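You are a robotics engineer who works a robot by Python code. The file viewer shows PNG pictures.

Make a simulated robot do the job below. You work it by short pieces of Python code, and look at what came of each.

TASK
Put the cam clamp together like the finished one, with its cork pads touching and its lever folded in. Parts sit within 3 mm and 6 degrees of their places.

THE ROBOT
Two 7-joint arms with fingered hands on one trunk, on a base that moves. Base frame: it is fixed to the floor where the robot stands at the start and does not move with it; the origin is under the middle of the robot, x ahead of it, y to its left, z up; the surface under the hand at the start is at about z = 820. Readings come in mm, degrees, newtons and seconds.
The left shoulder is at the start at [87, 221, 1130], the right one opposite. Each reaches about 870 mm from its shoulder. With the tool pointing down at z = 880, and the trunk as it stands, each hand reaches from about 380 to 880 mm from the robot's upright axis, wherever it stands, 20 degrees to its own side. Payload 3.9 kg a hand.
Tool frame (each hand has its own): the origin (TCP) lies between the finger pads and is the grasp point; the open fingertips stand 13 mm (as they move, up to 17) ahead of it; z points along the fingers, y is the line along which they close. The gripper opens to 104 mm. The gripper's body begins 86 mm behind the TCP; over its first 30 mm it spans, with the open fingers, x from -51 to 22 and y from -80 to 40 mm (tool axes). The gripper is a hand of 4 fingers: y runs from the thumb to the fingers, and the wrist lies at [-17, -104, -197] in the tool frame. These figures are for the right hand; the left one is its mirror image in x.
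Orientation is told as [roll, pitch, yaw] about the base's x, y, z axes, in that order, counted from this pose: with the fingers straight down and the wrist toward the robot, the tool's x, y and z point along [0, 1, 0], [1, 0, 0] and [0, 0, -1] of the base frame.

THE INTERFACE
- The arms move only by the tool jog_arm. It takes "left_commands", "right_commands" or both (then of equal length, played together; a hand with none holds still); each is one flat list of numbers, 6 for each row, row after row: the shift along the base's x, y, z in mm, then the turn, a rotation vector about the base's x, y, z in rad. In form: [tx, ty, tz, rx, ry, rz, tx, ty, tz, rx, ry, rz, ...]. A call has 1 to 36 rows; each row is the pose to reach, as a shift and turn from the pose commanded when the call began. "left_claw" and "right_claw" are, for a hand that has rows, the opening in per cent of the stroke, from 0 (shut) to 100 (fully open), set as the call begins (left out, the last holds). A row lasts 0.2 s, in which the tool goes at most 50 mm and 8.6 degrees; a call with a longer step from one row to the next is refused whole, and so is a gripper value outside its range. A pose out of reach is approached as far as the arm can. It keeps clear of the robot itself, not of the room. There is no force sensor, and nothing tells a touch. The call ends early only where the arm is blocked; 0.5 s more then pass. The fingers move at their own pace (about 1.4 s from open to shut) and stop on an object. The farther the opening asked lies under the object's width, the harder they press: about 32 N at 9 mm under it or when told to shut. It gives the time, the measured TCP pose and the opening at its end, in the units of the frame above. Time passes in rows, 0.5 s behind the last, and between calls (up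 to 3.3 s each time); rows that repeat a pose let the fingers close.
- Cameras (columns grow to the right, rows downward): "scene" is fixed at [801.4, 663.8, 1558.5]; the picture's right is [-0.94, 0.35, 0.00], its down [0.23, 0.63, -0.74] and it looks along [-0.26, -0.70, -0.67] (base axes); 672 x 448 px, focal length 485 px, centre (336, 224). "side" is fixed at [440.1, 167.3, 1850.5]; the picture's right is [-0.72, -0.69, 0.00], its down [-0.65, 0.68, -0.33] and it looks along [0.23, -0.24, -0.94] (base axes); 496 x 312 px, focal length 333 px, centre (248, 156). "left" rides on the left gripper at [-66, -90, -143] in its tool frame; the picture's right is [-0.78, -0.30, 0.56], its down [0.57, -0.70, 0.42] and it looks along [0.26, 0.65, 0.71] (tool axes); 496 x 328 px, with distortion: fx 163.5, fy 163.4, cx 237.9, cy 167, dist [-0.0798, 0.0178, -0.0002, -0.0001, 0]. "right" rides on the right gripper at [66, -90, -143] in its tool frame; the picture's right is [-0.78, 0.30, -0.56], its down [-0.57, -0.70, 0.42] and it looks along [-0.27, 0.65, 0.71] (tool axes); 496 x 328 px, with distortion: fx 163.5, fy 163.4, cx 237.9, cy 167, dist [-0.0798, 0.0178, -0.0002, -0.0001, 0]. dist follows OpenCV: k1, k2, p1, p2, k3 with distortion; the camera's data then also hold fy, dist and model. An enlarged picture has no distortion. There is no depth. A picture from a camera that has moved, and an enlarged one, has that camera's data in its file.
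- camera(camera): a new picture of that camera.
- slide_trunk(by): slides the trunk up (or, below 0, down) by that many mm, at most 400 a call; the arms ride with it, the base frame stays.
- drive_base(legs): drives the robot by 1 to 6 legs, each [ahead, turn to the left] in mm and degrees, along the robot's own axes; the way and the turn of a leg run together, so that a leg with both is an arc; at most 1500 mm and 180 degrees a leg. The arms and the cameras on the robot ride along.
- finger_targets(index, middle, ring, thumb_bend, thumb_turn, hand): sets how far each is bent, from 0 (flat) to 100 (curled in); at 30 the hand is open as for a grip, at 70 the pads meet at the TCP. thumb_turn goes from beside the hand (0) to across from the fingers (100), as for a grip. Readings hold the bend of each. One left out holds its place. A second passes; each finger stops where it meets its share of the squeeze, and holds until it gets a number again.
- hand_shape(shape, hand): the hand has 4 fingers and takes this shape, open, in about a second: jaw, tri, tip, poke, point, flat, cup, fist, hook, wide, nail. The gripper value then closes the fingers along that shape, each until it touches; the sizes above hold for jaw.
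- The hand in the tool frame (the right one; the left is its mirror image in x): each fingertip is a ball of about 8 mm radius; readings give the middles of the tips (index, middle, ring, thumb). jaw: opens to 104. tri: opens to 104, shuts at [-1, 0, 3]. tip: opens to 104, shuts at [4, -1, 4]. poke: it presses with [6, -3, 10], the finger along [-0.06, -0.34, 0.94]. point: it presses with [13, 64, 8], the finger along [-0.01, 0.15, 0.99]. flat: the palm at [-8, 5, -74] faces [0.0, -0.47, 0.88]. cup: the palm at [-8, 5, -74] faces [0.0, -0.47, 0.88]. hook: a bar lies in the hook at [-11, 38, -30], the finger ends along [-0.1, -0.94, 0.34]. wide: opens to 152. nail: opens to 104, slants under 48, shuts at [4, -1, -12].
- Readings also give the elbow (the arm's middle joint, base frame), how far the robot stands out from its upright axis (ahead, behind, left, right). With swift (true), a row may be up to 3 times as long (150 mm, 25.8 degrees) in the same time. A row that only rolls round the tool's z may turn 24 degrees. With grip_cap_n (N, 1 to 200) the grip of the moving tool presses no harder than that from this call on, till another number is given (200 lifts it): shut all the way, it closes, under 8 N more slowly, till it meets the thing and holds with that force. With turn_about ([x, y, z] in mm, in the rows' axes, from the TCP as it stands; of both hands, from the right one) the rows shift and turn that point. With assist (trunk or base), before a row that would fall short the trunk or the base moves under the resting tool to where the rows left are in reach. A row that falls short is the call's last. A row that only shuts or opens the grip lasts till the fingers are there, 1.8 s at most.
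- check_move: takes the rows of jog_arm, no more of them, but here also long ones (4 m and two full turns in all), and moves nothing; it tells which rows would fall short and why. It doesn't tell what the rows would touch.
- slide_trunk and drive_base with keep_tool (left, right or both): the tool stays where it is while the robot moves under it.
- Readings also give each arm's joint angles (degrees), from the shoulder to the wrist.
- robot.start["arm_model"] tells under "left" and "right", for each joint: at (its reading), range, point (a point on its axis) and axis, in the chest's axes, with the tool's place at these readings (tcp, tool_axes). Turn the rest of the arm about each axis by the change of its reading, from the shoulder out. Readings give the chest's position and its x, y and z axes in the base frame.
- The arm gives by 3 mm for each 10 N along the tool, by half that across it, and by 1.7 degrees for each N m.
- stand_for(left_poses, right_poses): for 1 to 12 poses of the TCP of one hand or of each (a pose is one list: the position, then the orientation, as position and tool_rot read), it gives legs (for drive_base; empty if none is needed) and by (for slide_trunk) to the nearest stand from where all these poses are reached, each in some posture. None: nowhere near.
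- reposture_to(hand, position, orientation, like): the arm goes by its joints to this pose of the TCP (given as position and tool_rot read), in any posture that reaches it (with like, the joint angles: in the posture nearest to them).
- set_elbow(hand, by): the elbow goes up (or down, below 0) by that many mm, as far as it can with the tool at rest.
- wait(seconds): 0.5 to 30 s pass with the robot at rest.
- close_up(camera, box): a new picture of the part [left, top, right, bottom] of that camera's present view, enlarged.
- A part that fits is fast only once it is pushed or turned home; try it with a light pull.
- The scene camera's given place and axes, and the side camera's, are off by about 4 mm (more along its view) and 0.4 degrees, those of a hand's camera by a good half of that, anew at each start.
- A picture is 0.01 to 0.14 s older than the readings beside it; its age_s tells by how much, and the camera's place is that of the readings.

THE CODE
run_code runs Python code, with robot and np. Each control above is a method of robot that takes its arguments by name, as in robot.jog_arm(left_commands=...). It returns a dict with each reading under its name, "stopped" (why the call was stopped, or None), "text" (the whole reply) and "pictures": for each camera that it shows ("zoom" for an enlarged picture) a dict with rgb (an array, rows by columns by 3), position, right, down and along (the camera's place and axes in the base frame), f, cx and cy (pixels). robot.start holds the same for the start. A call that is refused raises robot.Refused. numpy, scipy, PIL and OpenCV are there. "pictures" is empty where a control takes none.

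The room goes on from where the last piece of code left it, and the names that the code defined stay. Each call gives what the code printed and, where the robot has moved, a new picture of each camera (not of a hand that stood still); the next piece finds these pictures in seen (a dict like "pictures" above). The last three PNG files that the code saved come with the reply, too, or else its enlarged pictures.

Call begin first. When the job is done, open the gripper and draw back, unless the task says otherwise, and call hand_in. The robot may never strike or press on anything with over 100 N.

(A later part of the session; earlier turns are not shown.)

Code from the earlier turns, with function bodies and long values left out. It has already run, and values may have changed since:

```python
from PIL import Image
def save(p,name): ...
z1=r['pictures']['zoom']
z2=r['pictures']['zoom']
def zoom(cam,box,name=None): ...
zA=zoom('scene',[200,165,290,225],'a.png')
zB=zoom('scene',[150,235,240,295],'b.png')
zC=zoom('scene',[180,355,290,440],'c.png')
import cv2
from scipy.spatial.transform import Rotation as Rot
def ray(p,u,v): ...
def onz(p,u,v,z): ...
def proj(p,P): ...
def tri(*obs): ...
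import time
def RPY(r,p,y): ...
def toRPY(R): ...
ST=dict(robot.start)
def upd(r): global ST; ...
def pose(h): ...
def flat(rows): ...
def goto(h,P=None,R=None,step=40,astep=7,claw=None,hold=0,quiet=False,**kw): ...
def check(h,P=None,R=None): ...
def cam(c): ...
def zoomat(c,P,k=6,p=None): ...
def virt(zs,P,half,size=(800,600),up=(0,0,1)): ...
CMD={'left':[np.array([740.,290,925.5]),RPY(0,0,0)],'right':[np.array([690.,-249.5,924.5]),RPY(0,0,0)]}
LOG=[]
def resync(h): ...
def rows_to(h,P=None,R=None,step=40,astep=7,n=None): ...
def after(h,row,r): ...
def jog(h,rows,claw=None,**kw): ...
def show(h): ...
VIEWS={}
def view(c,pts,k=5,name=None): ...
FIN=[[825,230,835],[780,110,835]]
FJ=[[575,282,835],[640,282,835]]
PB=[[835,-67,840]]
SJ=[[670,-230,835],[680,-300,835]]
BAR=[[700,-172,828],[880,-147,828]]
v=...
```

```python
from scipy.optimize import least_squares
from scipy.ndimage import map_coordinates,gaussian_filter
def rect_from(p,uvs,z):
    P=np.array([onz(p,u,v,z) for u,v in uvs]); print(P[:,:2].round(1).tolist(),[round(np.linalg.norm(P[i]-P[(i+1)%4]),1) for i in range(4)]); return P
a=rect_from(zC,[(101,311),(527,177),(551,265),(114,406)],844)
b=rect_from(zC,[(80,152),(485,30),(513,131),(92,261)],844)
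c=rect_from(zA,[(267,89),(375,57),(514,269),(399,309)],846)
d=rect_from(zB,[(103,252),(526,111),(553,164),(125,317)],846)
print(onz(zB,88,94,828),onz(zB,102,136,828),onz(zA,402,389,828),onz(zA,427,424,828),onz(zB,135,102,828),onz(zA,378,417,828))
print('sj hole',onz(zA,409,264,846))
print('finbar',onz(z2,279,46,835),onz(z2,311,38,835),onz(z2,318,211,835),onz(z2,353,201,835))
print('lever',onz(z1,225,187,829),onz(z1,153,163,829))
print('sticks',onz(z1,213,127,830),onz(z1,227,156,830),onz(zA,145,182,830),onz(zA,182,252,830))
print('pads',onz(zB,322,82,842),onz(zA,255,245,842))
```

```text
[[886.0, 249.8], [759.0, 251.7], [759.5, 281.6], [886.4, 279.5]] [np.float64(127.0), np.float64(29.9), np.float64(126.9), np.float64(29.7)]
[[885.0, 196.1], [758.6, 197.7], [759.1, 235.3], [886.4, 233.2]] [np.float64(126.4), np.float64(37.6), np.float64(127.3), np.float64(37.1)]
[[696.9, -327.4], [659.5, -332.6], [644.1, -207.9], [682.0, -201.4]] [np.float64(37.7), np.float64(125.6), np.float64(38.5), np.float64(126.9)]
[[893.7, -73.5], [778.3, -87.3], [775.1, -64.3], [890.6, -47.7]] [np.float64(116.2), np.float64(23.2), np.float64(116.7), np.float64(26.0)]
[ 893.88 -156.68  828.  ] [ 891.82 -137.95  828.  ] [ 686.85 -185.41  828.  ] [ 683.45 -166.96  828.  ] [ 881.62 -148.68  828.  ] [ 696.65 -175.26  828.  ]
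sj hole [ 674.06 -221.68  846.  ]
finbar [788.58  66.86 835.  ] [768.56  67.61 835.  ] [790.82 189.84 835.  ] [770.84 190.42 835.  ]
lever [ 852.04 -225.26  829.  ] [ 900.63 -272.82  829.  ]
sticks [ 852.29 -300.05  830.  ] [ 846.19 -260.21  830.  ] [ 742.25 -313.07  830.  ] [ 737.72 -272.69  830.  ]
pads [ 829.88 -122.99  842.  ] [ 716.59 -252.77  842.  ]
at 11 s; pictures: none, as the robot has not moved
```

```python
src=r'''
def Rz(a):
    a=np.radians(a);c,s=np.cos(a),np.sin(a);return np.array([[c,-s,0],[s,c,0],[0,0,1.]])
def T6(q):  # x,y,z,yaw[,rx,ry] (deg; rx, ry about the part's own axes)
    R=Rz(q[3])
    if len(q)>4: R=R@Rot.from_rotvec(np.radians([q[4],q[5],0])).as_matrix()
    return np.array(q[:3],float),R
class M:
    def __init__(s): s.P=[];s.T=[];s.N1=[];s.N2=[];s.boxes=[];s.tag=[]
    def seg(s,a,b,n1,n2,n,tag='',m=0.1):
        a=np.array(a,float);b=np.array(b,float);t=(b-a)/np.linalg.norm(b-a)
        for u in np.linspace(m,1-m,n): s.P.append(a+(b-a)*u);s.T.append(t);s.N1.append(n1);s.N2.append(n2);s.tag.append(tag)
    def circ(s,c,r,n=16,tag='hole',a0=0,a1=360):
        for a in np.radians(np.linspace(a0,a1,n,endpoint=(a1-a0)<360)):
            s.P.append(np.array(c,float)+r*np.array([np.cos(a),np.sin(a),0]));s.T.append([-np.sin(a),np.cos(a),0]);s.N1.append([0,0,1]);s.N2.append([0,0,1]);s.tag.append(tag)
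    def box(s,lo,hi,nx,ny,nz,bottom=True,occ=True,tag=''):
        x0,y0,z0=lo;x1,y1,z1=hi
        for z,sz,tg in [(z1,1,'top')]+([(z0,-1,'bot')] if bottom else []):
            for y,sy in[(y0,-1),(y1,1)]: s.seg([x0,y,z],[x1,y,z],[0,sy,0],[0,0,sz],nx,tag+tg,0.04)
            for x,sx in[(x0,-1),(x1,1)]: s.seg([x,y0,z],[x,y1,z],[sx,0,0],[0,0,sz],ny,tag+tg)
        if nz:
            for y,sy in[(y0,-1),(y1,1)]:
                for x,sx in[(x0,-1),(x1,1)]: s.seg([x,y,z0],[x,y,z1],[sx,0,0],[0,sy,0],nz,tag+'vert',0.2)
        if occ: s.boxes.append((np.array(lo,float),np.array(hi,float)))
    def done(s):
        for k in['P','T','N1','N2']: setattr(s,k,np.array(getattr(s,k),float))
        s.tag=np.array(s.tag);return s
    def drop(s,mask):
        for k in['P','T','N1','N2','tag']: setattr(s,k,getattr(s,k)[~mask])
        return s
def campose(v):
    if 'pose' in v: return v['pose']
    p=v['full'];R=np.stack([p['right'],p['down'],p['along']],1);U,_,Vt=np.linalg.svd(R)
    return np.array(p['position'],float),U@Vt
def corr(c,d): return c[0]+c[1]@d[:3],c[1]@Rot.from_rotvec(np.radians(d[3:6])).as_matrix()
def nproj(c,X):
    Y=(X-c[0])@c[1];return Y[:,:2]/Y[:,2:3],Y[:,2]
def occluded(o,X,occs):
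    out=np.zeros(len(X),bool)
    for (t,R),(lo,hi) in occs:
        a=(o-t)@R;b=(X-t)@R;d=b-a;d[np.abs(d)<1e-9]=1e-9
        t1=(lo+0.4-a)/d;t2=(hi-0.4-a)/d
        tn=np.minimum(t1,t2).max(1);tf=np.maximum(t1,t2).min(1)
        out|=(tn<tf)&(tn<1)&(tf>0)
    return out
def prep(z):
    if 'sm' not in z: z['sm']=gaussian_filter(np.sqrt(np.asarray(z['rgb'],np.float32)/255)*255,(0.8,0.8,0))
    return z['sm']
def visible(c,m,T,occs=()):
    X=m.P@T[1].T+T[0];w=c[0]-X;w/=np.linalg.norm(w,axis=1)[:,None]
    d1=((m.N1@T[1].T)*w).sum(1);d2=((m.N2@T[1].T)*w).sum(1)
    return X,((d1>0.08)|(d2>0.08))&~occluded(c[0],X,list(occs))
def profiles(v,c,m,T,rng,occs=()):
    X,vis=visible(c,m,T,occs);xy,D=nproj(c,X);xy2,_=nproj(c,X+m.T@T[1].T*0.1)
    t=xy2-xy;L=np.linalg.norm(t,axis=1);vis&=(L*D/0.1>0.25)&(D>0);t/=L[:,None];n=np.stack([-t[:,1],t[:,0]],1)
    best=np.full(len(X),-1);bm=np.zeros(len(X))
    for i,z in enumerate(v['zs']):
        H,W=z['rgb'].shape[:2];uv=xy*z['f']+[z['cx']-.5,z['cy']-.5]
        mg=np.minimum(np.minimum(uv[:,0],W-1-uv[:,0]),np.minimum(uv[:,1],H-1-uv[:,1]));k=(mg>bm)&(mg>4);best[k]=i;bm[k]=mg[k]
    vis&=best>=0
    if v.get('mask') is not None: vis&=~v['mask'](xy)
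    s=np.arange(-rng,rng+1e-6,0.05);G=np.zeros((len(X),len(s)))
    for i,z in enumerate(v['zs']):
        k=np.where(vis&(best==i))[0]
        if not len(k): continue
        im=prep(z);uv=xy[k]*z['f']+[z['cx']-.5,z['cy']-.5];ppm=z['f']/D[k]
        def samp(off):
            acc=0
            for a in(-2,-1,0,1,2):
                Q=uv[:,None,:]+n[k][:,None,:]*(s[None,:]*ppm[:,None]+off)[...,None]+a*t[k][:,None,:]
                acc=acc+cv2.remap(im,Q[...,0].astype(np.float32),Q[...,1].astype(np.float32),cv2.INTER_CUBIC,borderMode=cv2.BORDER_REPLICATE)
            return acc/5
        G[k]=np.linalg.norm(samp(0.7)-samp(-0.7),axis=2)/1.4
    return vis,xy,n,D,s,G
def measure(v,c,m,T,rng,occs=(),gmin=2.5):
    vis,xy,n,D,s,G=profiles(v,c,m,T,rng,occs)
    Gw=G*np.exp(-0.5*(s/(rng*0.9))**2)
    pk=np.zeros_like(G,bool);pk[:,1:-1]=(G[:,1:-1]>=G[:,:-2])&(G[:,1:-1]>G[:,2:])
    j=(Gw*pk).argmax(1);g=(G*pk)[np.arange(len(G)),j]
    k=np.where(vis&(g>gmin))[0]
    return dict(k=k,xy=xy[k]+n[k]*(s[j[k]]/D[k])[:,None],n=n[k],D=D[k],w=np.clip(g[k]/8,0.3,1),nvis=vis.sum())
def resid(c,m,T,me):
    xy,_=nproj(c,m.P[me['k']]@T[1].T+T[0]);return ((xy-me['xy'])*me['n']).sum(1)*me['D']
def coarse(v,c,m,T,rng=7,occs=()):
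    vis,xy,n,D,s,G=profiles(v,c,m,T,rng*1.45,occs);k=np.where(vis)[0]
    if len(k)<15: return None
    G=np.minimum(gaussian_filter(G[k],(0,5)),10);g=np.arange(-rng,rng+.01,0.25);A,B=np.meshgrid(g,g)
    j=np.round((A[...,None]*n[k,0]+B[...,None]*n[k,1]-s[0])/0.05).astype(int).clip(0,len(s)-1)
    sc=G[np.arange(len(k)),j].mean(2);i=np.unravel_index(sc.argmax(),sc.shape)
    return np.array([A[i],B[i]]),sc.max(),np.median(D[k]),len(k)
def vimg(v,P,half,size=(800,600),c=None,up=(0,0,1),full=True):
    c=campose(v) if c is None else c
    zs=[]
    for z in ([v['full']] if full else [])+v['zs']:
        z=dict(z);z['position']=c[0];z['right'],z['down'],z['along']=c[1].T
        z['cx']=z['cx']-.5;z['cy']=z['cy']-.5;zs.append(z)
    return virt(zs,P,half,size,up)
def draw(im,objs,occs=(),col=(0,255,0)):
    out=im['rgb'].copy();c=(im['position'],None)
    for m,T in objs:
        X,vis=visible(c,m,T,occs)
        for u,v in proj(im,X[vis]):
            if abs(u)<1e4 and abs(v)<1e4: cv2.circle(out,(int(u*16),int(v*16)),18,col,-1,cv2.LINE_AA,4)
    return dict(im,rgb=out)
'''
open('fit.py','w').write(src);exec(src)
DM=dict(L=127.,x0=21.,H=24.,Wf=30.,hf=12.5,Ws=38.,hx=93.,hy=29.,r=3.2,BL=208.,BW=20.,BT=6.,b1=11.,b2=11.,rb=3.2,PL=116.,PW=24.,PH=24.)
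def mFJ(D,hole=True):
    m=M();m.box([-D['x0'],-D['hf'],0],[D['L']-D['x0'],D['Wf']-D['hf'],D['H']],30,8,5)
    if hole:m.circ([0,0,D['H']],D['r'])
    m.done();return m.drop((m.P[:,1]<-D['hf']+1)&(m.P[:,0]>76)&(m.P[:,0]<100)&(m.tag=='top')) if 0 else m
def mSJ(D,hole=True):  # origin: bar axis, on the pad face, at the bottom
    m=M();m.box([-D['x0'],-D['Ws'],0],[D['L']-D['x0'],0,D['H']],30,8,5)
    if hole:m.circ([D['hx'],-D['hy'],D['H']],D['r'])
    return m.done()
def mBAR(D):  # origin: hole 1, at the bottom; runs along +x
    m=M();m.box([-D['b1'],-D['BW']/2,0],[D['BL']-D['b1'],D['BW']/2,D['BT']],40,6,0)
    m.circ([0,0,D['BT']],D['rb']);m.circ([D['BL']-D['b1']-D['b2'],0,D['BT']],D['rb']);return m.done()
def mPB(D):
    m=M();m.box([-D['PL']/2,-D['PW']/2,0],[D['PL']/2,D['PW']/2,D['PH']],26,7,5);return m.done()
def models(D): return dict(FJ=mFJ(D),FJf=mFJ(D,False),SJf=mSJ(D,False),SJ=mSJ(D),BAR=mBAR(D),PB=mPB(D))
Q=dict(FJ=[565.3,277.6,820,3.0],FJf=[780.2,263.8,820,-0.9],SJf=[780,235,820,-0.9],SJ=[657,-311.8,822,97.2],BAR=[696.6,-175.2,822,8.1],PB=[834.4,-68.2,822,7.3])
Q['SJ']=[659.5-21*np.sin(np.radians(7.2)),-332.6+21*np.cos(np.radians(7.2)),822,97.2]
MS=models(DM)
def occl(MS,Q,skip=None): return [(T6(Q[k]),b) for k in Q if k!=skip for b in MS[k].boxes]
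for vn,v in VIEWS.items():
    c=campose(v)
    print(vn,{k:(lambda r:None if r is None else (r[0].tolist(),round(r[1],1),int(r[2]),r[3]))(coarse(v,c,MS[k],T6(Q[k]),9,occl(MS,Q,k))) for k in Q})
```

```text
L1 {'FJ': ([0.0, -0.75], np.float64(9.9), 177, 56), 'FJf': ([0.0, -2.75], np.float64(9.1), 292, 111), 'SJf': ([0.25, -2.5], np.float64(9.8), 260, 94), 'SJ': None, 'BAR': None, 'PB': ([-0.25, -2.0], np.float64(7.8), 221, 79)}
R1 {'FJ': None, 'FJf': None, 'SJf': None, 'SJ': ([-8.25, 3.75], np.float64(5.1), 226, 143), 'BAR': ([-5.0, 1.75], np.float64(6.6), 284, 130), 'PB': ([6.5, -9.0], np.float64(6.9), 283, 114)}
R2 {'FJ': ([0.75, 5.25], np.float64(8.8), 298, 132), 'FJf': ([1.5, 6.5], np.float64(8.7), 392, 98), 'SJf': ([0.5, 6.25], np.float64(8.3), 373, 129), 'SJ': None, 'BAR': None, 'PB': None}
R3 {'FJ': ([-1.0, 2.75], np.float64(7.8), 287, 145), 'FJf': ([0.0, 9.0], np.float64(3.4), 396, 106), 'SJf': ([4.5, 9.0], np.float64(2.6), 382, 129), 'SJ': None, 'BAR': None, 'PB': None}
L2 {'FJ': ([-0.5, 0.0], np.float64(9.0), 299, 145), 'FJf': ([-1.0, -1.25], np.float64(10.0), 459, 129), 'SJf': ([-0.75, -1.25], np.float64(8.7), 463, 129), 'SJ': None, 'BAR': ([-1.0, -0.75], np.float64(6.1), 518, 110), 'PB': ([-1.25, -0.5], np.float64(8.6), 497, 114)}
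S {'FJ': ([0.5, -0.5], np.float64(7.3), 797, 145), 'FJf': ([0.0, 0.0], np.float64(9.8), 752, 112), 'SJf': ([0.0, 0.0], np.float64(8.7), 786, 116), 'SJ': ([0.0, 0.0], np.float64(8.5), 1148, 145), 'BAR': ([-0.25, 0.5], np.float64(9.4), 1066, 164), 'PB': ([-0.25, 1.25], np.float64(7.9), 981, 102)}
D {'FJ': ([-3.25, -5.25], np.float64(8.9), 964, 130), 'FJf': ([-2.5, -5.75], np.float64(9.2), 1020, 112), 'SJf': ([-2.25, -6.25], np.float64(9.3), 1026, 94), 'SJ': ([-5.5, -1.0], np.float64(8.9), 1108, 145), 'BAR': ([-4.0, -2.25], np.float64(8.7), 1123, 170), 'PB': ([-4.5, -2.5], np.float64(8.1), 1101, 114)}
at 11 s; pictures: none, as the robot has not moved
```

```python
v=VIEWS['R1'];c=campose(v)
print({k:(lambda r:None if r is None else (r[0].tolist(),round(r[1],1),int(r[2]),r[3]))(coarse(v,c,MS[k],T6(Q[k]),14,occl(MS,Q,k))) for k in ['SJ','BAR','PB']})
im=draw(vimg(v,[760,-170,830],170,(1000,700)),[(MS[k],T6(Q[k])) for k in Q],occl(MS,Q));save(im,'a.png')
```

```text
{'SJ': ([-8.25, 3.75], np.float64(5.1), 226, 143), 'BAR': ([-5.0, 1.75], np.float64(6.6), 284, 130), 'PB': ([6.5, -9.0], np.float64(6.9), 283, 114)}
at 11 s; pictures: a.png
```

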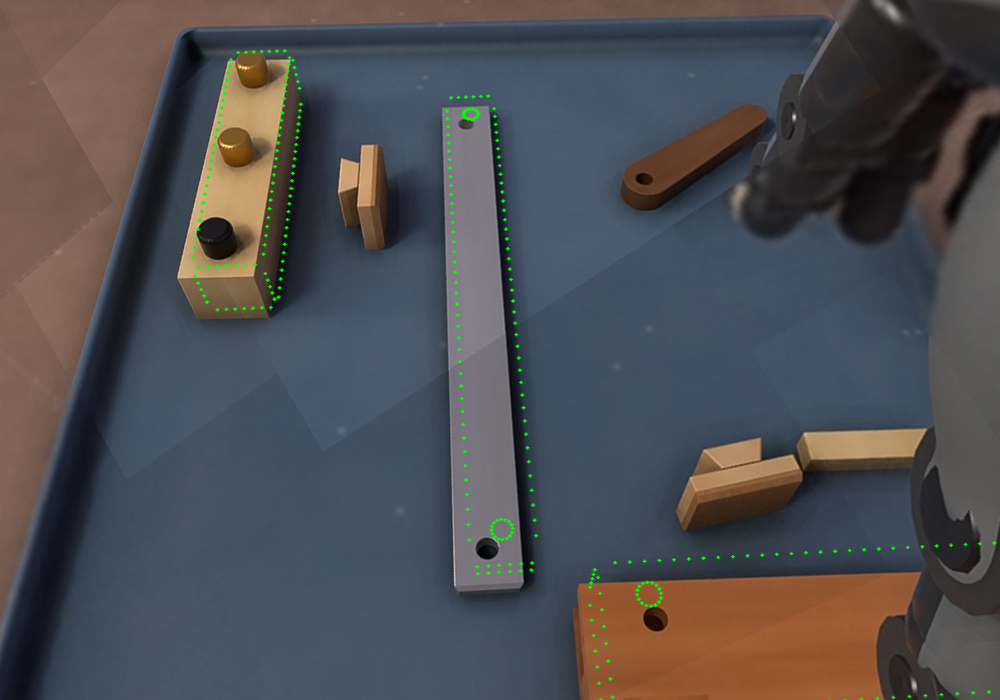

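```python
PAIRS={'L1':['FJ','FJf','SJf','PB'],'R1':['SJ','BAR','PB'],'R2':['FJ','FJf','SJf'],'R3':['FJ'],'L2':['FJ','FJf','SJf','BAR','PB'],'S':list(Q),'D':list(Q)}
SH={}
for vn in PAIRS:
    v=VIEWS[vn];c=campose(v)
    for k in PAIRS[vn]:
        SH[vn,k]=np.array([-5,2.]) if vn=='R1' else coarse(v,c,MS[k],T6(Q[k]),9,occl(MS,Q,k))[0]
DK=list(DM);OK_=list(Q)
HE={'left':np.zeros(6),'right':np.zeros(6)};VC={vn:np.zeros(6) for vn in PAIRS};ZT=820.;ZR=822.
def pack(): return np.r_[[DM[k] for k in DK],ZT,ZR,np.ravel([[Q[k][0],Q[k][1],Q[k][3]] for k in OK_]),HE['left'],HE['right'],np.ravel([VC[v] for v in PAIRS])]
def unpack(x):
    i=len(DK);D=dict(zip(DK,x[:i]));zt,zr=x[i:i+2];i+=2;q={}
    for k in OK_: q[k]=[x[i],x[i+1],zr if k in('SJ','BAR','PB') else zt,x[i+2]];i+=3
    he={'left':x[i:i+6],'right':x[i+6:i+12]};i+=12;vc={}
    for v in PAIRS: vc[v]=x[i:i+6];i+=6
    return D,zt,zr,q,he,vc
def vpose(vn,he,vc):
    v=VIEWS[vn];p=v['full'];c=campose(dict(full=p))
    if v['cam'] in he: c=corr(c,he[v['cam']])
    return corr(c,vc[vn])
DM0=dict(DM)
def priors(D,zt,zr,he,vc):
    r=[np.array([(D[k]-DM0[k])/3 for k in DK]),[(zt-820)/3,(zr-zt-2.5)/2]]
    for h in he: r.append(he[h]/np.array([2.5,2.5,2.5,.25,.25,.25]))
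    for vn in vc: r.append(vc[vn]/(np.array([.8,.8,.8,.1,.1,.1]) if VIEWS[vn]['cam'] in he else np.array([4,4,7,.4,.4,.4])))
    return np.concatenate(r)
# first: from coarse shifts
def mkshift(vn,k):
    v=VIEWS[vn];c=campose(v);m=MS[k];T=T6(Q[k]);vis,xy,n,D,s,G=profiles(v,c,m,T,0.2,occl(MS,Q,k));kk=np.where(vis)[0]
    return dict(k=kk,xy=xy[kk]+SH[vn,k]/D[kk,None],n=n[kk],D=D[kk],w=np.ones(len(kk)))
ME={key:mkshift(*key) for key in SH}
def bundle(ME,sig):
    global DM,ZT,ZR,Q,HE,VC,MS
    def f(x):
        D,zt,zr,q,he,vc=unpack(x);ms=models(D);cs={vn:vpose(vn,he,vc) for vn in PAIRS};r=[]
        for (vn,k),me in ME.items():
            e=resid(cs[vn],ms[k],T6(q[k]),me)/sig
            r.append(np.sign(e)*np.sqrt(np.log1p(e*e))*me['w']*0.5)
        return np.r_[np.concatenate(r),priors(D,zt,zr,he,vc)]
    s=least_squares(f,pack(),max_nfev=12)
    DM,ZT,ZR,Q,HE,VC=unpack(s.x);MS=models(DM);return s
t=time.time();bundle(ME,2.0)
for rng,sig in[(2.5,.6),(1.5,.3),(1.0,.15),(0.8,.15)]:
    ME={(vn,k):measure(VIEWS[vn],vpose(vn,HE,VC),MS[k],T6(Q[k]),rng,occl(MS,Q,k)) for vn,k in SH}
    bundle(ME,sig)
print(time.time()-t)
for (vn,k),me in ME.items():
    e=resid(vpose(vn,HE,VC),MS[k],T6(Q[k]),me);print(vn,k,len(e),me['nvis'],round(np.median(np.abs(e)),3),end=' | ')
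print();print({k:round(float(v),2) for k,v in DM.items()},ZT,ZR);print({k:np.round(v,2) for k,v in Q.items()});print(HE);print(VC)
```

```text
74.53577947616577
L1 FJ 56 56 0.058 | L1 FJf 105 115 0.045 | L1 SJf 94 94 0.047 | L1 PB 76 79 0.047 | R1 SJ 100 140 0.083 | R1 BAR 130 130 0.039 | R1 PB 112 114 0.089 | R2 FJ 131 132 0.053 | R2 FJf 96 98 0.05 | R2 SJf 117 129 0.078 | R3 FJ 145 145 0.038 | L2 FJ 142 145 0.046 | L2 FJf 129 129 0.049 | L2 SJf 111 129 0.052 | L2 BAR 78 110 0.051 | L2 PB 112 114 0.104 | S FJ 119 145 0.043 | S FJf 112 112 0.007 | S SJf 107 116 0.048 | S SJ 129 145 0.051 | S BAR 164 164 0.063 | S PB 97 102 0.046 | D FJ 129 130 0.048 | D FJf 117 128 0.048 | D SJf 94 94 0.053 | D SJ 126 145 0.046 | D BAR 168 170 0.055 | D PB 114 114 0.046 | 
{'L': 127.13, 'x0': 22.07, 'H': 23.83, 'Wf': 30.13, 'hf': 13.08, 'Ws': 37.79, 'hx': 91.88, 'hy': 28.67, 'r': 3.05, 'BL': 207.79, 'BW': 20.18, 'BT': 5.38, 'b1': 10.79, 'b2': 10.93, 'rb': 3.15, 'PL': 116.0, 'PW': 26.04, 'PH': 23.29} 819.8336787375686 824.2032694370649
{'FJ': array([566.68, 279.32, 819.83,   2.53]), 'FJf': array([782.61, 263.63, 819.83,  -1.22]), 'SJf': array([781.98, 234.28, 819.83,  -1.17]), 'SJ': array([ 653.52, -305.4 ,  824.2 ,   96.42]), 'BAR': array([ 694.19, -170.85,  824.2 ,    7.56]), 'PB': array([832.85, -66.07, 824.2 ,   6.28])}
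{'left': array([-0.35,  1.05,  1.27,  0.04,  0.11,  0.1 ]), 'right': array([ 1.27, -2.56,  1.41,  0.26, -0.09, -0.08])}
{'L1': array([ 0.2 ,  0.43,  0.59, -0.01,  0.02,  0.02]), 'R1': array([ 0.18, -0.02,  0.23,  0.05,  0.08, -0.03]), 'R2': array([-0.1 , -0.8 ,  0.18,  0.01, -0.12,  0.08]), 'R3': array([ 0.05,  0.56, -0.26, -0.02,  0.03, -0.06]), 'L2': array([-0.23, -0.32, -0.46,  0.01, -0.01, -0.  ]), 'S': array([-4.43, -1.14, -0.29, -0.15,  0.37,  0.37]), 'D': array([ 2.38,  1.04, -2.62, -0.22,  0.06,  0.12])}
at 11 s; pictures: none, as the robot has not moved
```

```python
src2=r'''
def sample(v,c,X,full=True):
    sh=X.shape[:2];xy,D=nproj(c,X.reshape(-1,3));out=np.zeros(sh+(3,),np.uint8)
    if full:
        z=dict(v['full']);z['position']=c[0];z['right'],z['down'],z['along']=c[1].T
        uv=(proj(z,X.reshape(-1,3))-.5).reshape(sh+(2,)).astype(np.float32)
        out=cv2.remap(np.asarray(z['rgb']),uv[...,0],uv[...,1],cv2.INTER_CUBIC)
    bm=np.ones(sh)
    for z in v['zs']:
        uv=(xy*z['f']+[z['cx']-.5,z['cy']-.5]).reshape(sh+(2,)).astype(np.float32);H,W=z['rgb'].shape[:2]
        mg=np.minimum(np.minimum(uv[...,0],W-1-uv[...,0]),np.minimum(uv[...,1],H-1-uv[...,1]));m=mg>bm;bm[m]=mg[m]
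        out[m]=cv2.remap(np.asarray(z['rgb']),uv[...,0],uv[...,1],cv2.INTER_CUBIC)[m]
    return out
def ortho(v,T,ax,val,a,b,ppm=12,grid=5,gain=1.0,gamma=1.0,marks=()):
    """plane ax=val in frame T; a: horizontal range, b: vertical range (up)"""
    c=campose(v);A=np.arange(a[0],a[1],1/ppm);B=np.arange(b[1],b[0],-1/ppm);AA,BB=np.meshgrid(A,B);V=np.full_like(AA,val)
    L={'z':(AA,BB,V),'y':(AA,V,BB),'x':(V,AA,BB)}[ax];X=np.stack(L,-1)@T[1].T+T[0]
    im=sample(v,c,X);im=np.clip(((im/255.)**gamma)*255*gain,0,255).astype(np.uint8);ov=im.copy()
    for g in np.arange(np.ceil(a[0]/grid)*grid,a[1],grid):
        u=int(round((g-a[0])*ppm));cv2.line(ov,(u,0),(u,im.shape[0]),(255,255,255),1)
    for g in np.arange(np.ceil(b[0]/grid)*grid,b[1],grid):
        u=int(round((b[1]-g)*ppm));cv2.line(ov,(0,u),(im.shape[1],u),(255,255,255),1)
    im=cv2.addWeighted(im,0.78,ov,0.22,0)
    for g in np.arange(np.ceil(a[0]/grid)*grid,a[1],grid): cv2.putText(im,'%g'%g,(int((g-a[0])*ppm)+1,11),0,0.36,(255,255,0),1,cv2.LINE_AA)
    for g in np.arange(np.ceil(b[0]/grid)*grid,b[1],grid): cv2.putText(im,'%g'%g,(0,int((b[1]-g)*ppm)-2),0,0.36,(0,255,255),1,cv2.LINE_AA)
    for x,y in marks: cv2.circle(im,(int((x-a[0])*ppm*16),int((b[1]-y)*ppm*16)),20,(0,255,0),-1,cv2.LINE_AA,4)
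    return im
def sheet(ims,name,cols=None):
    ims=[i['rgb'] if isinstance(i,dict) else i for i in ims];cols=cols or len(ims);rows=[]
    for i in range(0,len(ims),cols):
        r=ims[i:i+cols];H=max(x.shape[0] for x in r);rows.append(np.hstack([np.pad(x,((0,H-x.shape[0]+4),(0,4),(0,0))) for x in r]))
    W=max(r.shape[1] for r in rows);Image.fromarray(np.vstack([np.pad(r,((0,0),(0,W-r.shape[1]),(0,0))) for r in rows])).save(name)
'''
open('fit2.py','w').write(src2);exec(src2)
for vn in PAIRS: VIEWS[vn]['pose']=vpose(vn,HE,VC)
FIX={'scene':VIEWS['S']['pose'],'side':VIEWS['D']['pose']}
V=VIEWS
sheet([ortho(V['L1'],T6(Q['FJ']),'z',24,(72,110),(-18,5)),ortho(V['R3'],T6(Q['FJ']),'z',24,(72,110),(-18,5)),ortho(V['R3'],T6(Q['FJ']),'y',-13,(-19,19),(-2,26),gamma=.6),ortho(V['R2'],T6(Q['FJ']),'y',-13,(72,110),(-2,26),gamma=.6)],'a.png',2)
sheet([ortho(V['S'],T6(Q['FJf']),'z',23,(70,110),(-45,0)),ortho(V['L1'],T6(Q['FJf']),'z',23,(70,110),(-45,0))],'b.png')
sheet([ortho(V['R2'],T6(Q['SJf']),'y',-37.9,(-25,110),(-2,26),ppm=8,gamma=.6),ortho(V['D'],T6(Q['SJf']),'z',16,(-25,110),(-70,-10),ppm=8,gamma=.6)],'c.png',1)
```

```text
at 11 s; pictures: a.png, b.png, c.png
```

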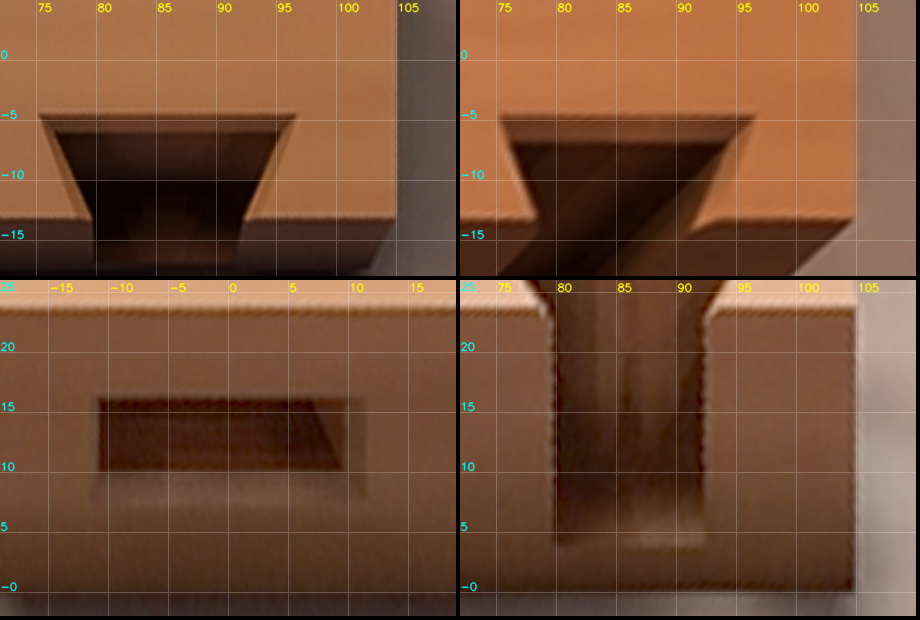

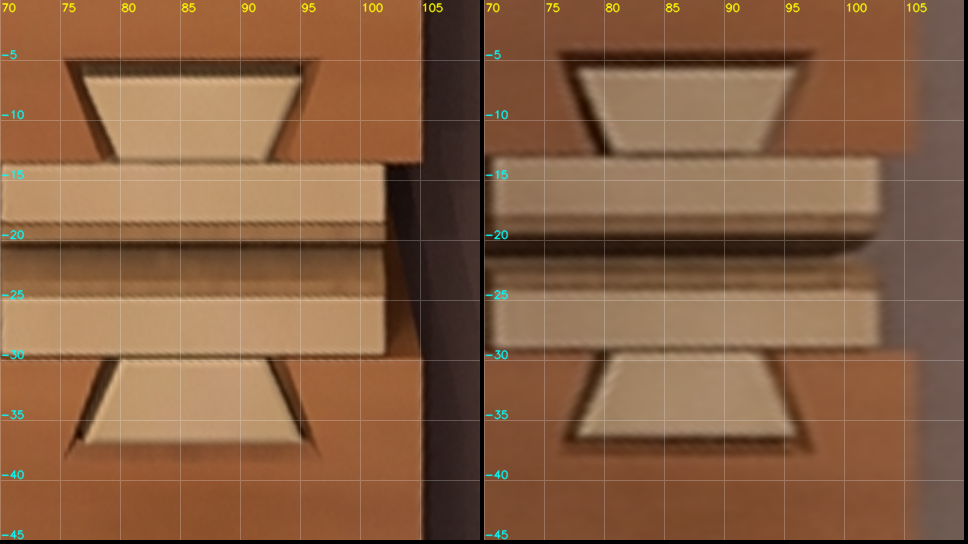

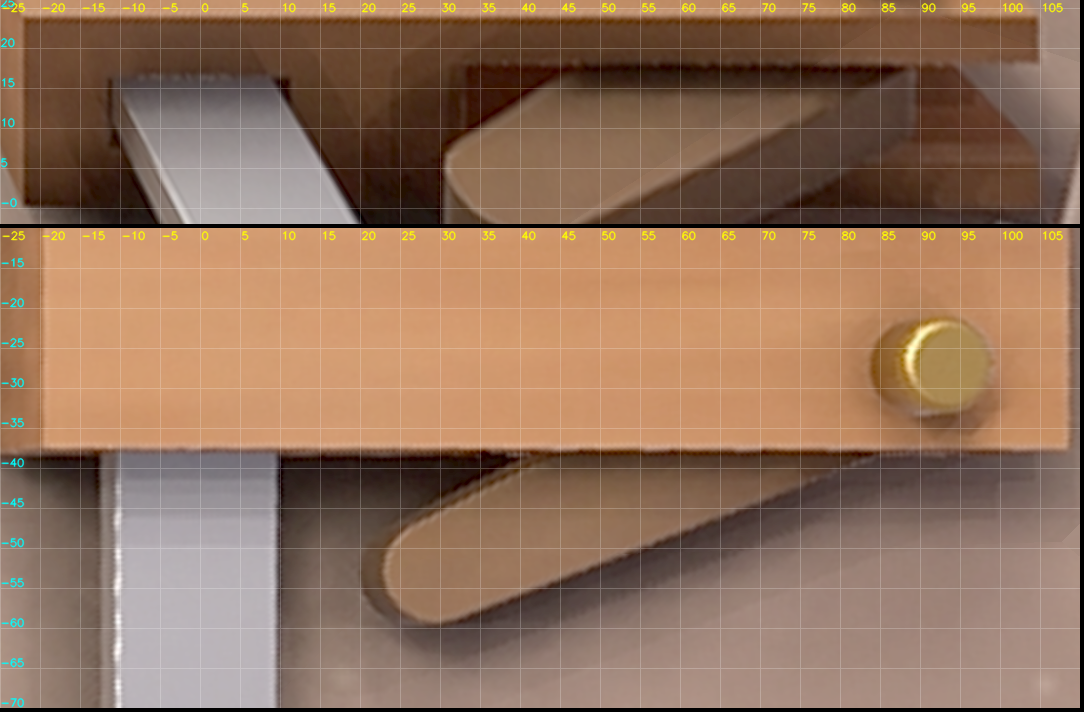

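```python
def cview(c,pts,k=6,name=None):
    v=view(c,pts,k,name)
    v['pose']=FIX[c] if c in FIX else corr(campose(v),HE[c])
    return v
W0=(np.zeros(3),np.eye(3))
vs=cview('scene',[[870,-250,830],[730,-270,835]]);vd=cview('side',[[870,-250,830],[730,-270,835]])
sheet([ortho(v,W0,'z',834.5,(830,915),(-305,-200),ppm=6,gamma=.7) for v in (vs,vd)],'a.png')
sheet([ortho(v,W0,'z',843.5,(690,750),(-315,-215),ppm=6,gamma=.7) for v in (vs,vd,V['R1'])],'b.png')
sheet([ortho(v,T6(Q['PB']),'z',33,(-62,62),(-15,15),ppm=8,gamma=.7) for v in (V['S'],V['D'],V['R1'])],'c.png',1)
```

```text
at 11 s; pictures: a.png, b.png, c.png
```

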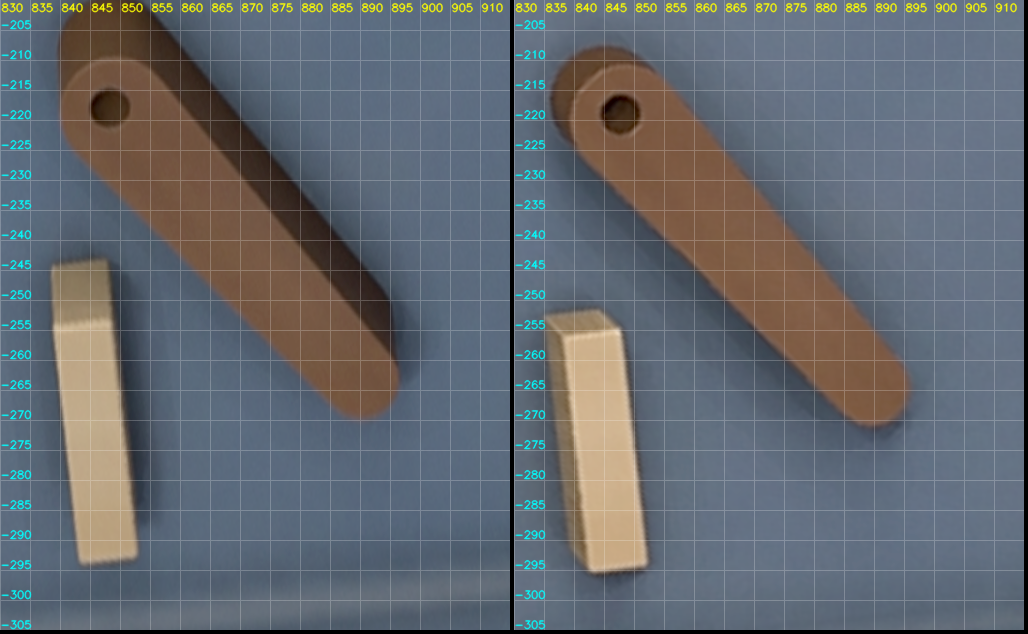

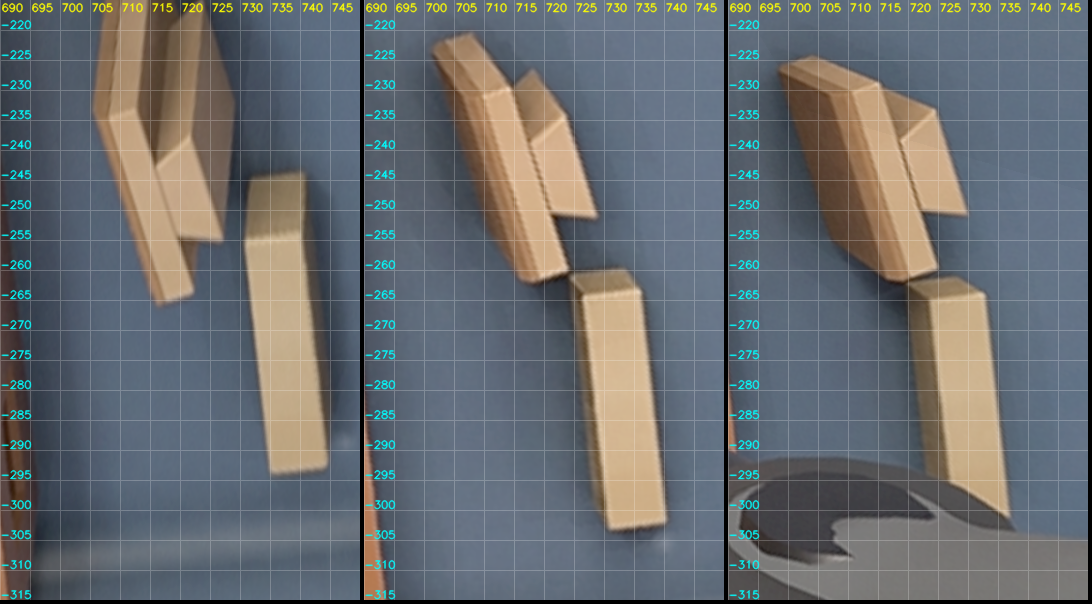

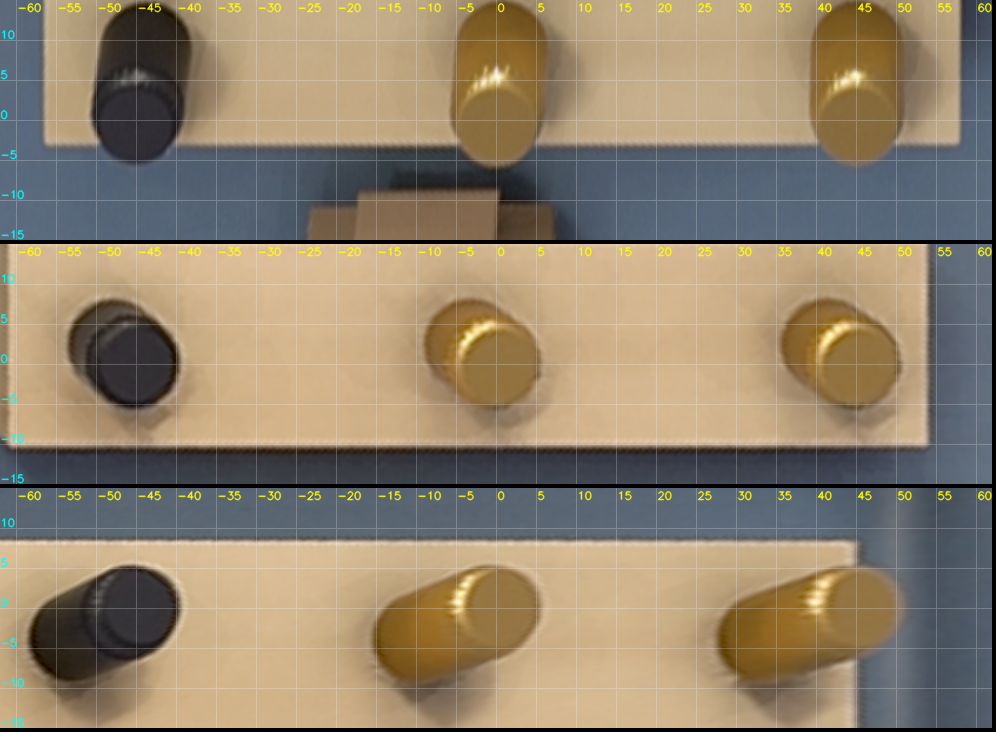

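```python
goto('right',[600,100,1100],RPY(35,0,-15))
def shape(h,s): r=upd(robot.hand_shape(shape=s,hand=h)); return r
def claw(h,pc,cap=None,n=1):
    kw={} if cap is None else dict(grip_cap_n=cap)
    r=jog(h,[[0]*6]*n,claw=pc,**kw); print(h,ST[h+'_shape'],'claw',pc,'w',ST[h+'_grip_width'],'bend',ST[h+'_bend'],'tips',ST[h+'_fingertips']); return r
ims=[]
for s in ['tri','tip','nail']:
    shape('right',s)
    for pc in (35,12):
        claw('right',pc)
        P,Rr=CMD['right'];v=cview('scene',[P+Rr@[0,0,-20]])
        ims.append(ortho(v,(P,Rr@np.diag([1,-1,-1])),'x',4,(-45,45),(-20,55),ppm=5,grid=10,gamma=.7))
sheet(ims,'a.png',2)
```

```text
right cmd [ 600.  100. 1100.] [ 35.   0. -15.] err [-0.6  0.5  0.1] [ 0.59  0.26 -0.3 ] w 104.0 J [ 65  22 -40 107  33 -93  97] t 13.7
right tri claw 35 w 37.5 bend [56.0, 56.0, 95.0, 56.0, 100.0] tips [[9.6, 26.0, 4.3], [-11.0, 26.8, 4.2], [-30.5, -7.7, -53.3], [0.2, -29.5, 3.3]]
right tri claw 12 w 12.6 bend [65.0, 66.0, 95.0, 65.0, 100.0] tips [[8.6, 14.2, 3.2], [-10.6, 14.0, 4.2], [-30.6, -6.4, -54.6], [0.3, -14.9, 2.9]]
right tip claw 35 w 34.9 bend [57.0, 93.0, 95.0, 59.0, 100.0] tips [[9.5, 24.1, 4.1], [-11.2, -4.4, -46.5], [-30.6, -6.4, -54.6], [0.0, -25.9, 2.7]]
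right tip claw 12 w 12.8 bend [68.0, 93.0, 95.0, 65.0, 100.0] tips [[7.6, 11.4, 4.4], [-10.6, -3.1, -45.4], [-30.6, -6.4, -54.6], [0.2, -12.1, 2.1]]
right nail claw 35 w 36.2 bend [68.0, 93.0, 95.0, 47.0, 100.0] tips [[9.0, 24.6, -11.4], [-10.6, -3.1, -45.4], [-30.6, -6.4, -54.6], [0.8, -27.0, -12.6]]
right nail claw 12 w 10.9 bend [74.0, 93.0, 95.0, 50.0, 100.0] tips [[8.0, 11.7, -11.6], [-10.6, -3.1, -45.4], [-30.6, -6.4, -54.6], [1.5, -14.3, -12.9]]
at 27 s; pictures: scene, right, side, a.png
```

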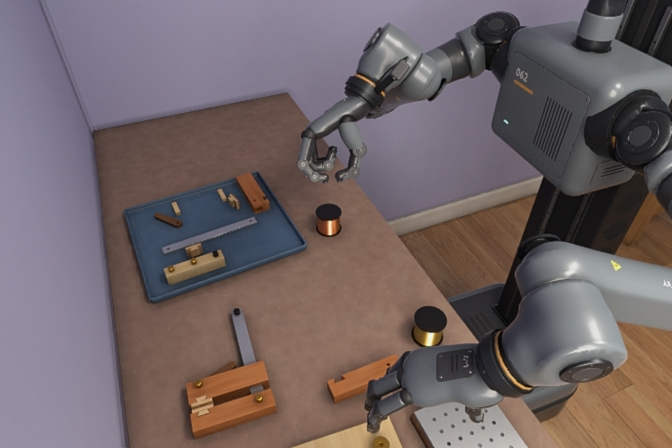

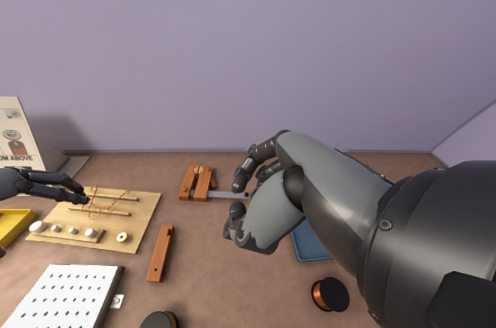

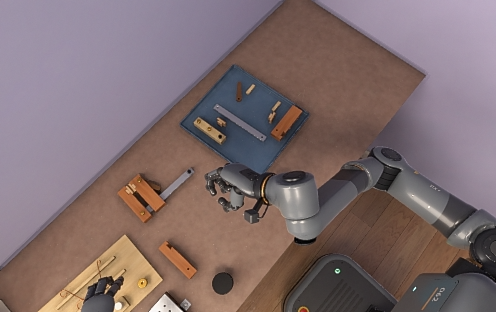

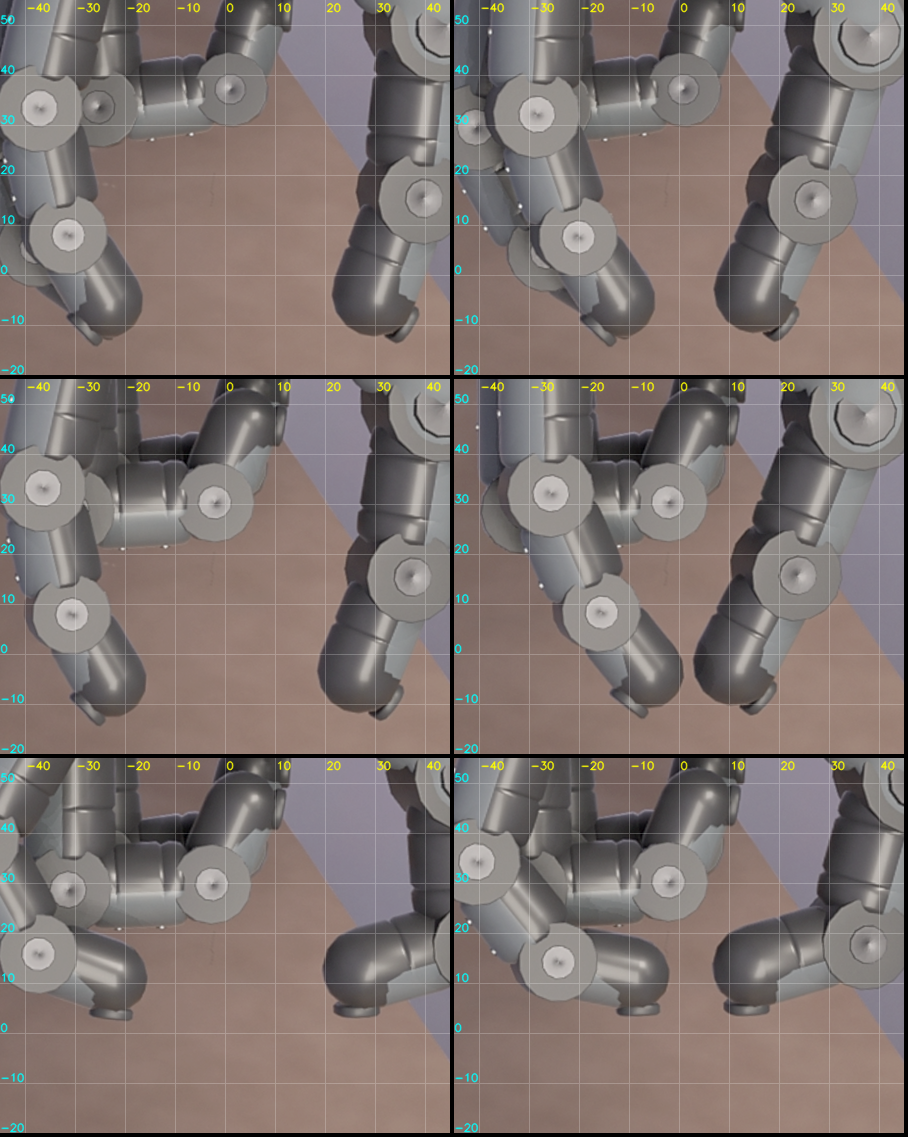

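```python
sc=dict(seen['scene']);sc['position']=FIX['scene'][0];sc['right'],sc['down'],sc['along']=FIX['scene'][1].T
print('edge',onz(sc,290,93,820),onz(sc,398,235,820),onz(sc,558,445,820),'back',onz(sc,93,132,820),onz(sc,126,440,820))
shape('right','tip');claw('right',30)
goto('right',[560,-150,1020],RPY(0,0,30))
check('left',[340,380,960],RPY(0,0,-30))
goto('left',[340,380,960],RPY(0,0,-30))
```

```text
edge [ 427.87 -747.21  820.  ] [398.76 -19.78 820.  ] [378.29 482.06 820.  ] back [1026.43 -720.84  820.  ] [987.69 241.41 820.  ]
right tip claw 30 w 29.0 bend [59.0, 93.0, 95.0, 59.0, 100.0] tips [[9.1, 21.3, 4.0], [-10.6, -3.1, -45.4], [-30.6, -6.4, -54.6], [0.3, -23.8, 2.9]]
right cmd [ 560. -150. 1020.] [ 0.  0. 30.] err [-0.7 -1.6  0.5] [ 0.04  0.14 -0.2 ] w 29.3 J [ 43  56 -22 123  64 -87  28] t 32.0
left hand would fall short: row 7 (row 7: joint 1, 4 at its end (1 is at the shoulder); short by 5.0 mm and 0.0 degrees; another posture of the arm reaches the last pose; with assist the robot looks for a place from which the rows are in reach)
left fingertips at the last pose, as now bent (base frame): [[385.0, 340.0, 957.0], [397.0, 359.0, 956.0], [409.0, 380.0, 960.0], [288.0, 410.0, 959.0]]
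left cmd [340. 380. 960.] [  0.   0. -30.] err [ 1.3  2.1 -0.4] [-0.22  0.01 -0.1 ] w 103.8 J [-66  68  68 144 103 -59 -13] t 34.7
at 35 s; pictures: scene, right, left, side
```

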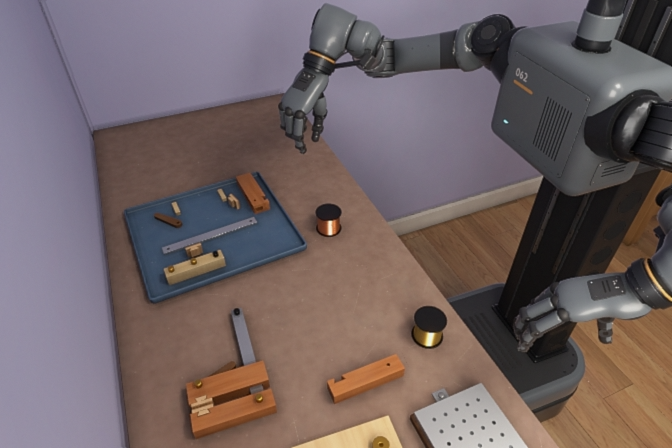

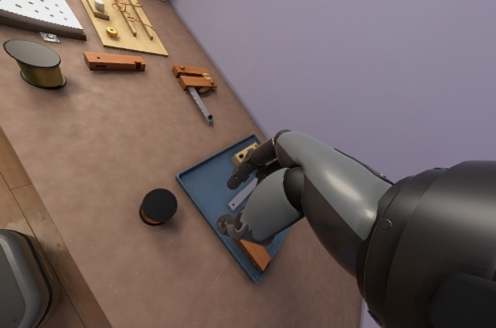

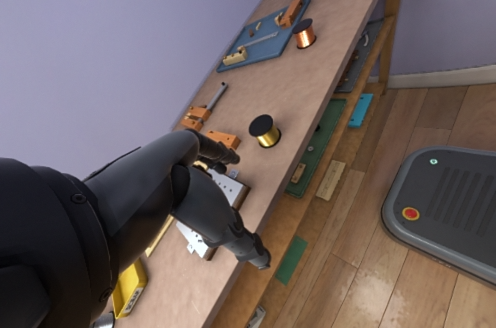

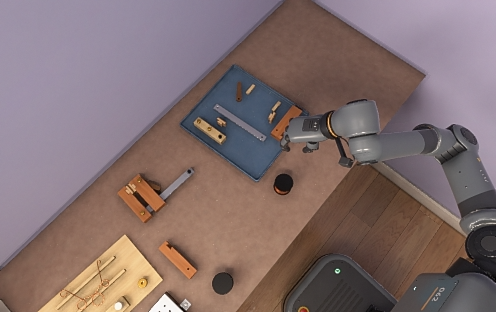

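```python
L_=seen['left'];D_=seen['side'];Rr_=seen['right']
led,_=tri((L_,434,161),(D_,337,270));print(led,_)
for z in (0,100,led[2]): print(z,'base front',onz(L_,381,213,z),onz(L_,395,170,z),onz(D_,305,268,z))
print('leg foot',onz(L_,384,89,0))
for z in (100,150,200,250): print(z,'shelf edge',onz(L_,366,88,z),onz(L_,316,200,z),onz(L_,268,290,z))
zz=zoom('left',[290,10,496,260],'a.png')
```

```text
[ 151.09 -126.33  237.29] [4.7, 4.7]
0 base front [227.75 100.34   0.  ] [ 251.88 -158.65    0.  ] [241.93 -59.6    0.  ]
100 base front [228.09 124.84 100.  ] [ 250.03 -110.69  100.  ] [252.64 -47.34 100.  ]
237.28723765745397 base front [228.56 158.48 237.29] [247.5  -44.86 237.29] [267.34 -30.51 237.29]
leg foot [ 487.73 -740.27    0.  ]
100 shelf edge [ 568.05 -645.8   100.  ] [523.07 203.72 100.  ] [504.13 777.22 100.  ]
150 shelf edge [ 551.29 -595.18  150.  ] [508.56 212.04 150.  ] [490.56 756.99 150.  ]
200 shelf edge [ 534.54 -544.57  200.  ] [494.04 220.36 200.  ] [476.99 736.76 200.  ]
250 shelf edge [ 517.78 -493.95  250.  ] [479.52 228.69 250.  ] [463.41 716.53 250.  ]
at 35 s; pictures: a.png
```

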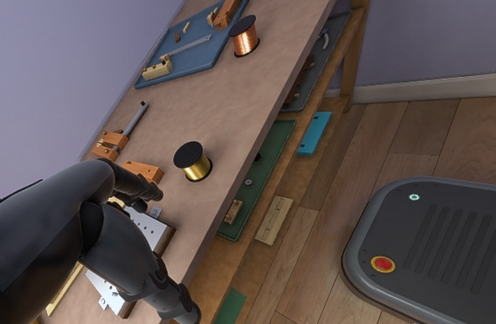

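```python
goto('left',[500,400,1020],RPY(0,0,-40))
r=upd(robot.drive_base(legs=[[150,0]]));print(r['text'])
```

```text
left cmd [ 500.  400. 1020.] [  0.   0. -40.] err [-2.   0.5  0.3] [0.14 0.01 0.1 ] w 103.8 J [-38 104  46 108 122 -59 -26] t 36.3
clock: 38.2
left_position: [646.7, 399.1, 1020.5]
left_tool_rot: [0.2, 0.0, -39.9]
left_grip_width: 103.8
left_shape: jaw
left_bend: [30.0, 30.0, 30.0, 30.0, 98.0]
left_fingertips: [[-11.2, 58.7, 2.7], [10.6, 59.9, 4.2], [35.0, 60.1, -0.2], [-0.1, -59.4, 0.7]]
left_joint angles: [-37.8, 104.1, 45.9, 108.3, 121.7, -59.3, -25.7]
left_elbow: [227.1, 502.0, 1202.2]
right_position: [707.0, -151.7, 1021.5]
right_tool_rot: [0.0, 0.1, 29.6]
right_grip_width: 29.3
right_shape: tip
right_bend: [59.0, 93.0, 95.0, 59.0, 100.0]
right_fingertips: [[9.1, 21.3, 4.0], [-10.6, -3.1, -45.4], [-30.6, -6.4, -54.6], [0.3, -23.8, 2.9]]
right_joint angles: [43.8, 56.6, -22.7, 123.0, 64.9, -86.8, 28.0]
right_elbow: [412.4, -432.5, 1039.0]
trunk travel left (down, up): [-575.0, 365.0]
robot x, y, heading: [149.6, -0.4, -0.1]
stands out: [613.0, 235.0, 571.0, 510.0]
chest position: [147.3, -0.7, 1123.1]
chest axes: [[1.0, -0.0011, 0.0009], [0.0011, 1.0, 0.0], [-0.0009, 0.0, 1.0]]
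at 38 s; pictures: scene, right, left, side
```

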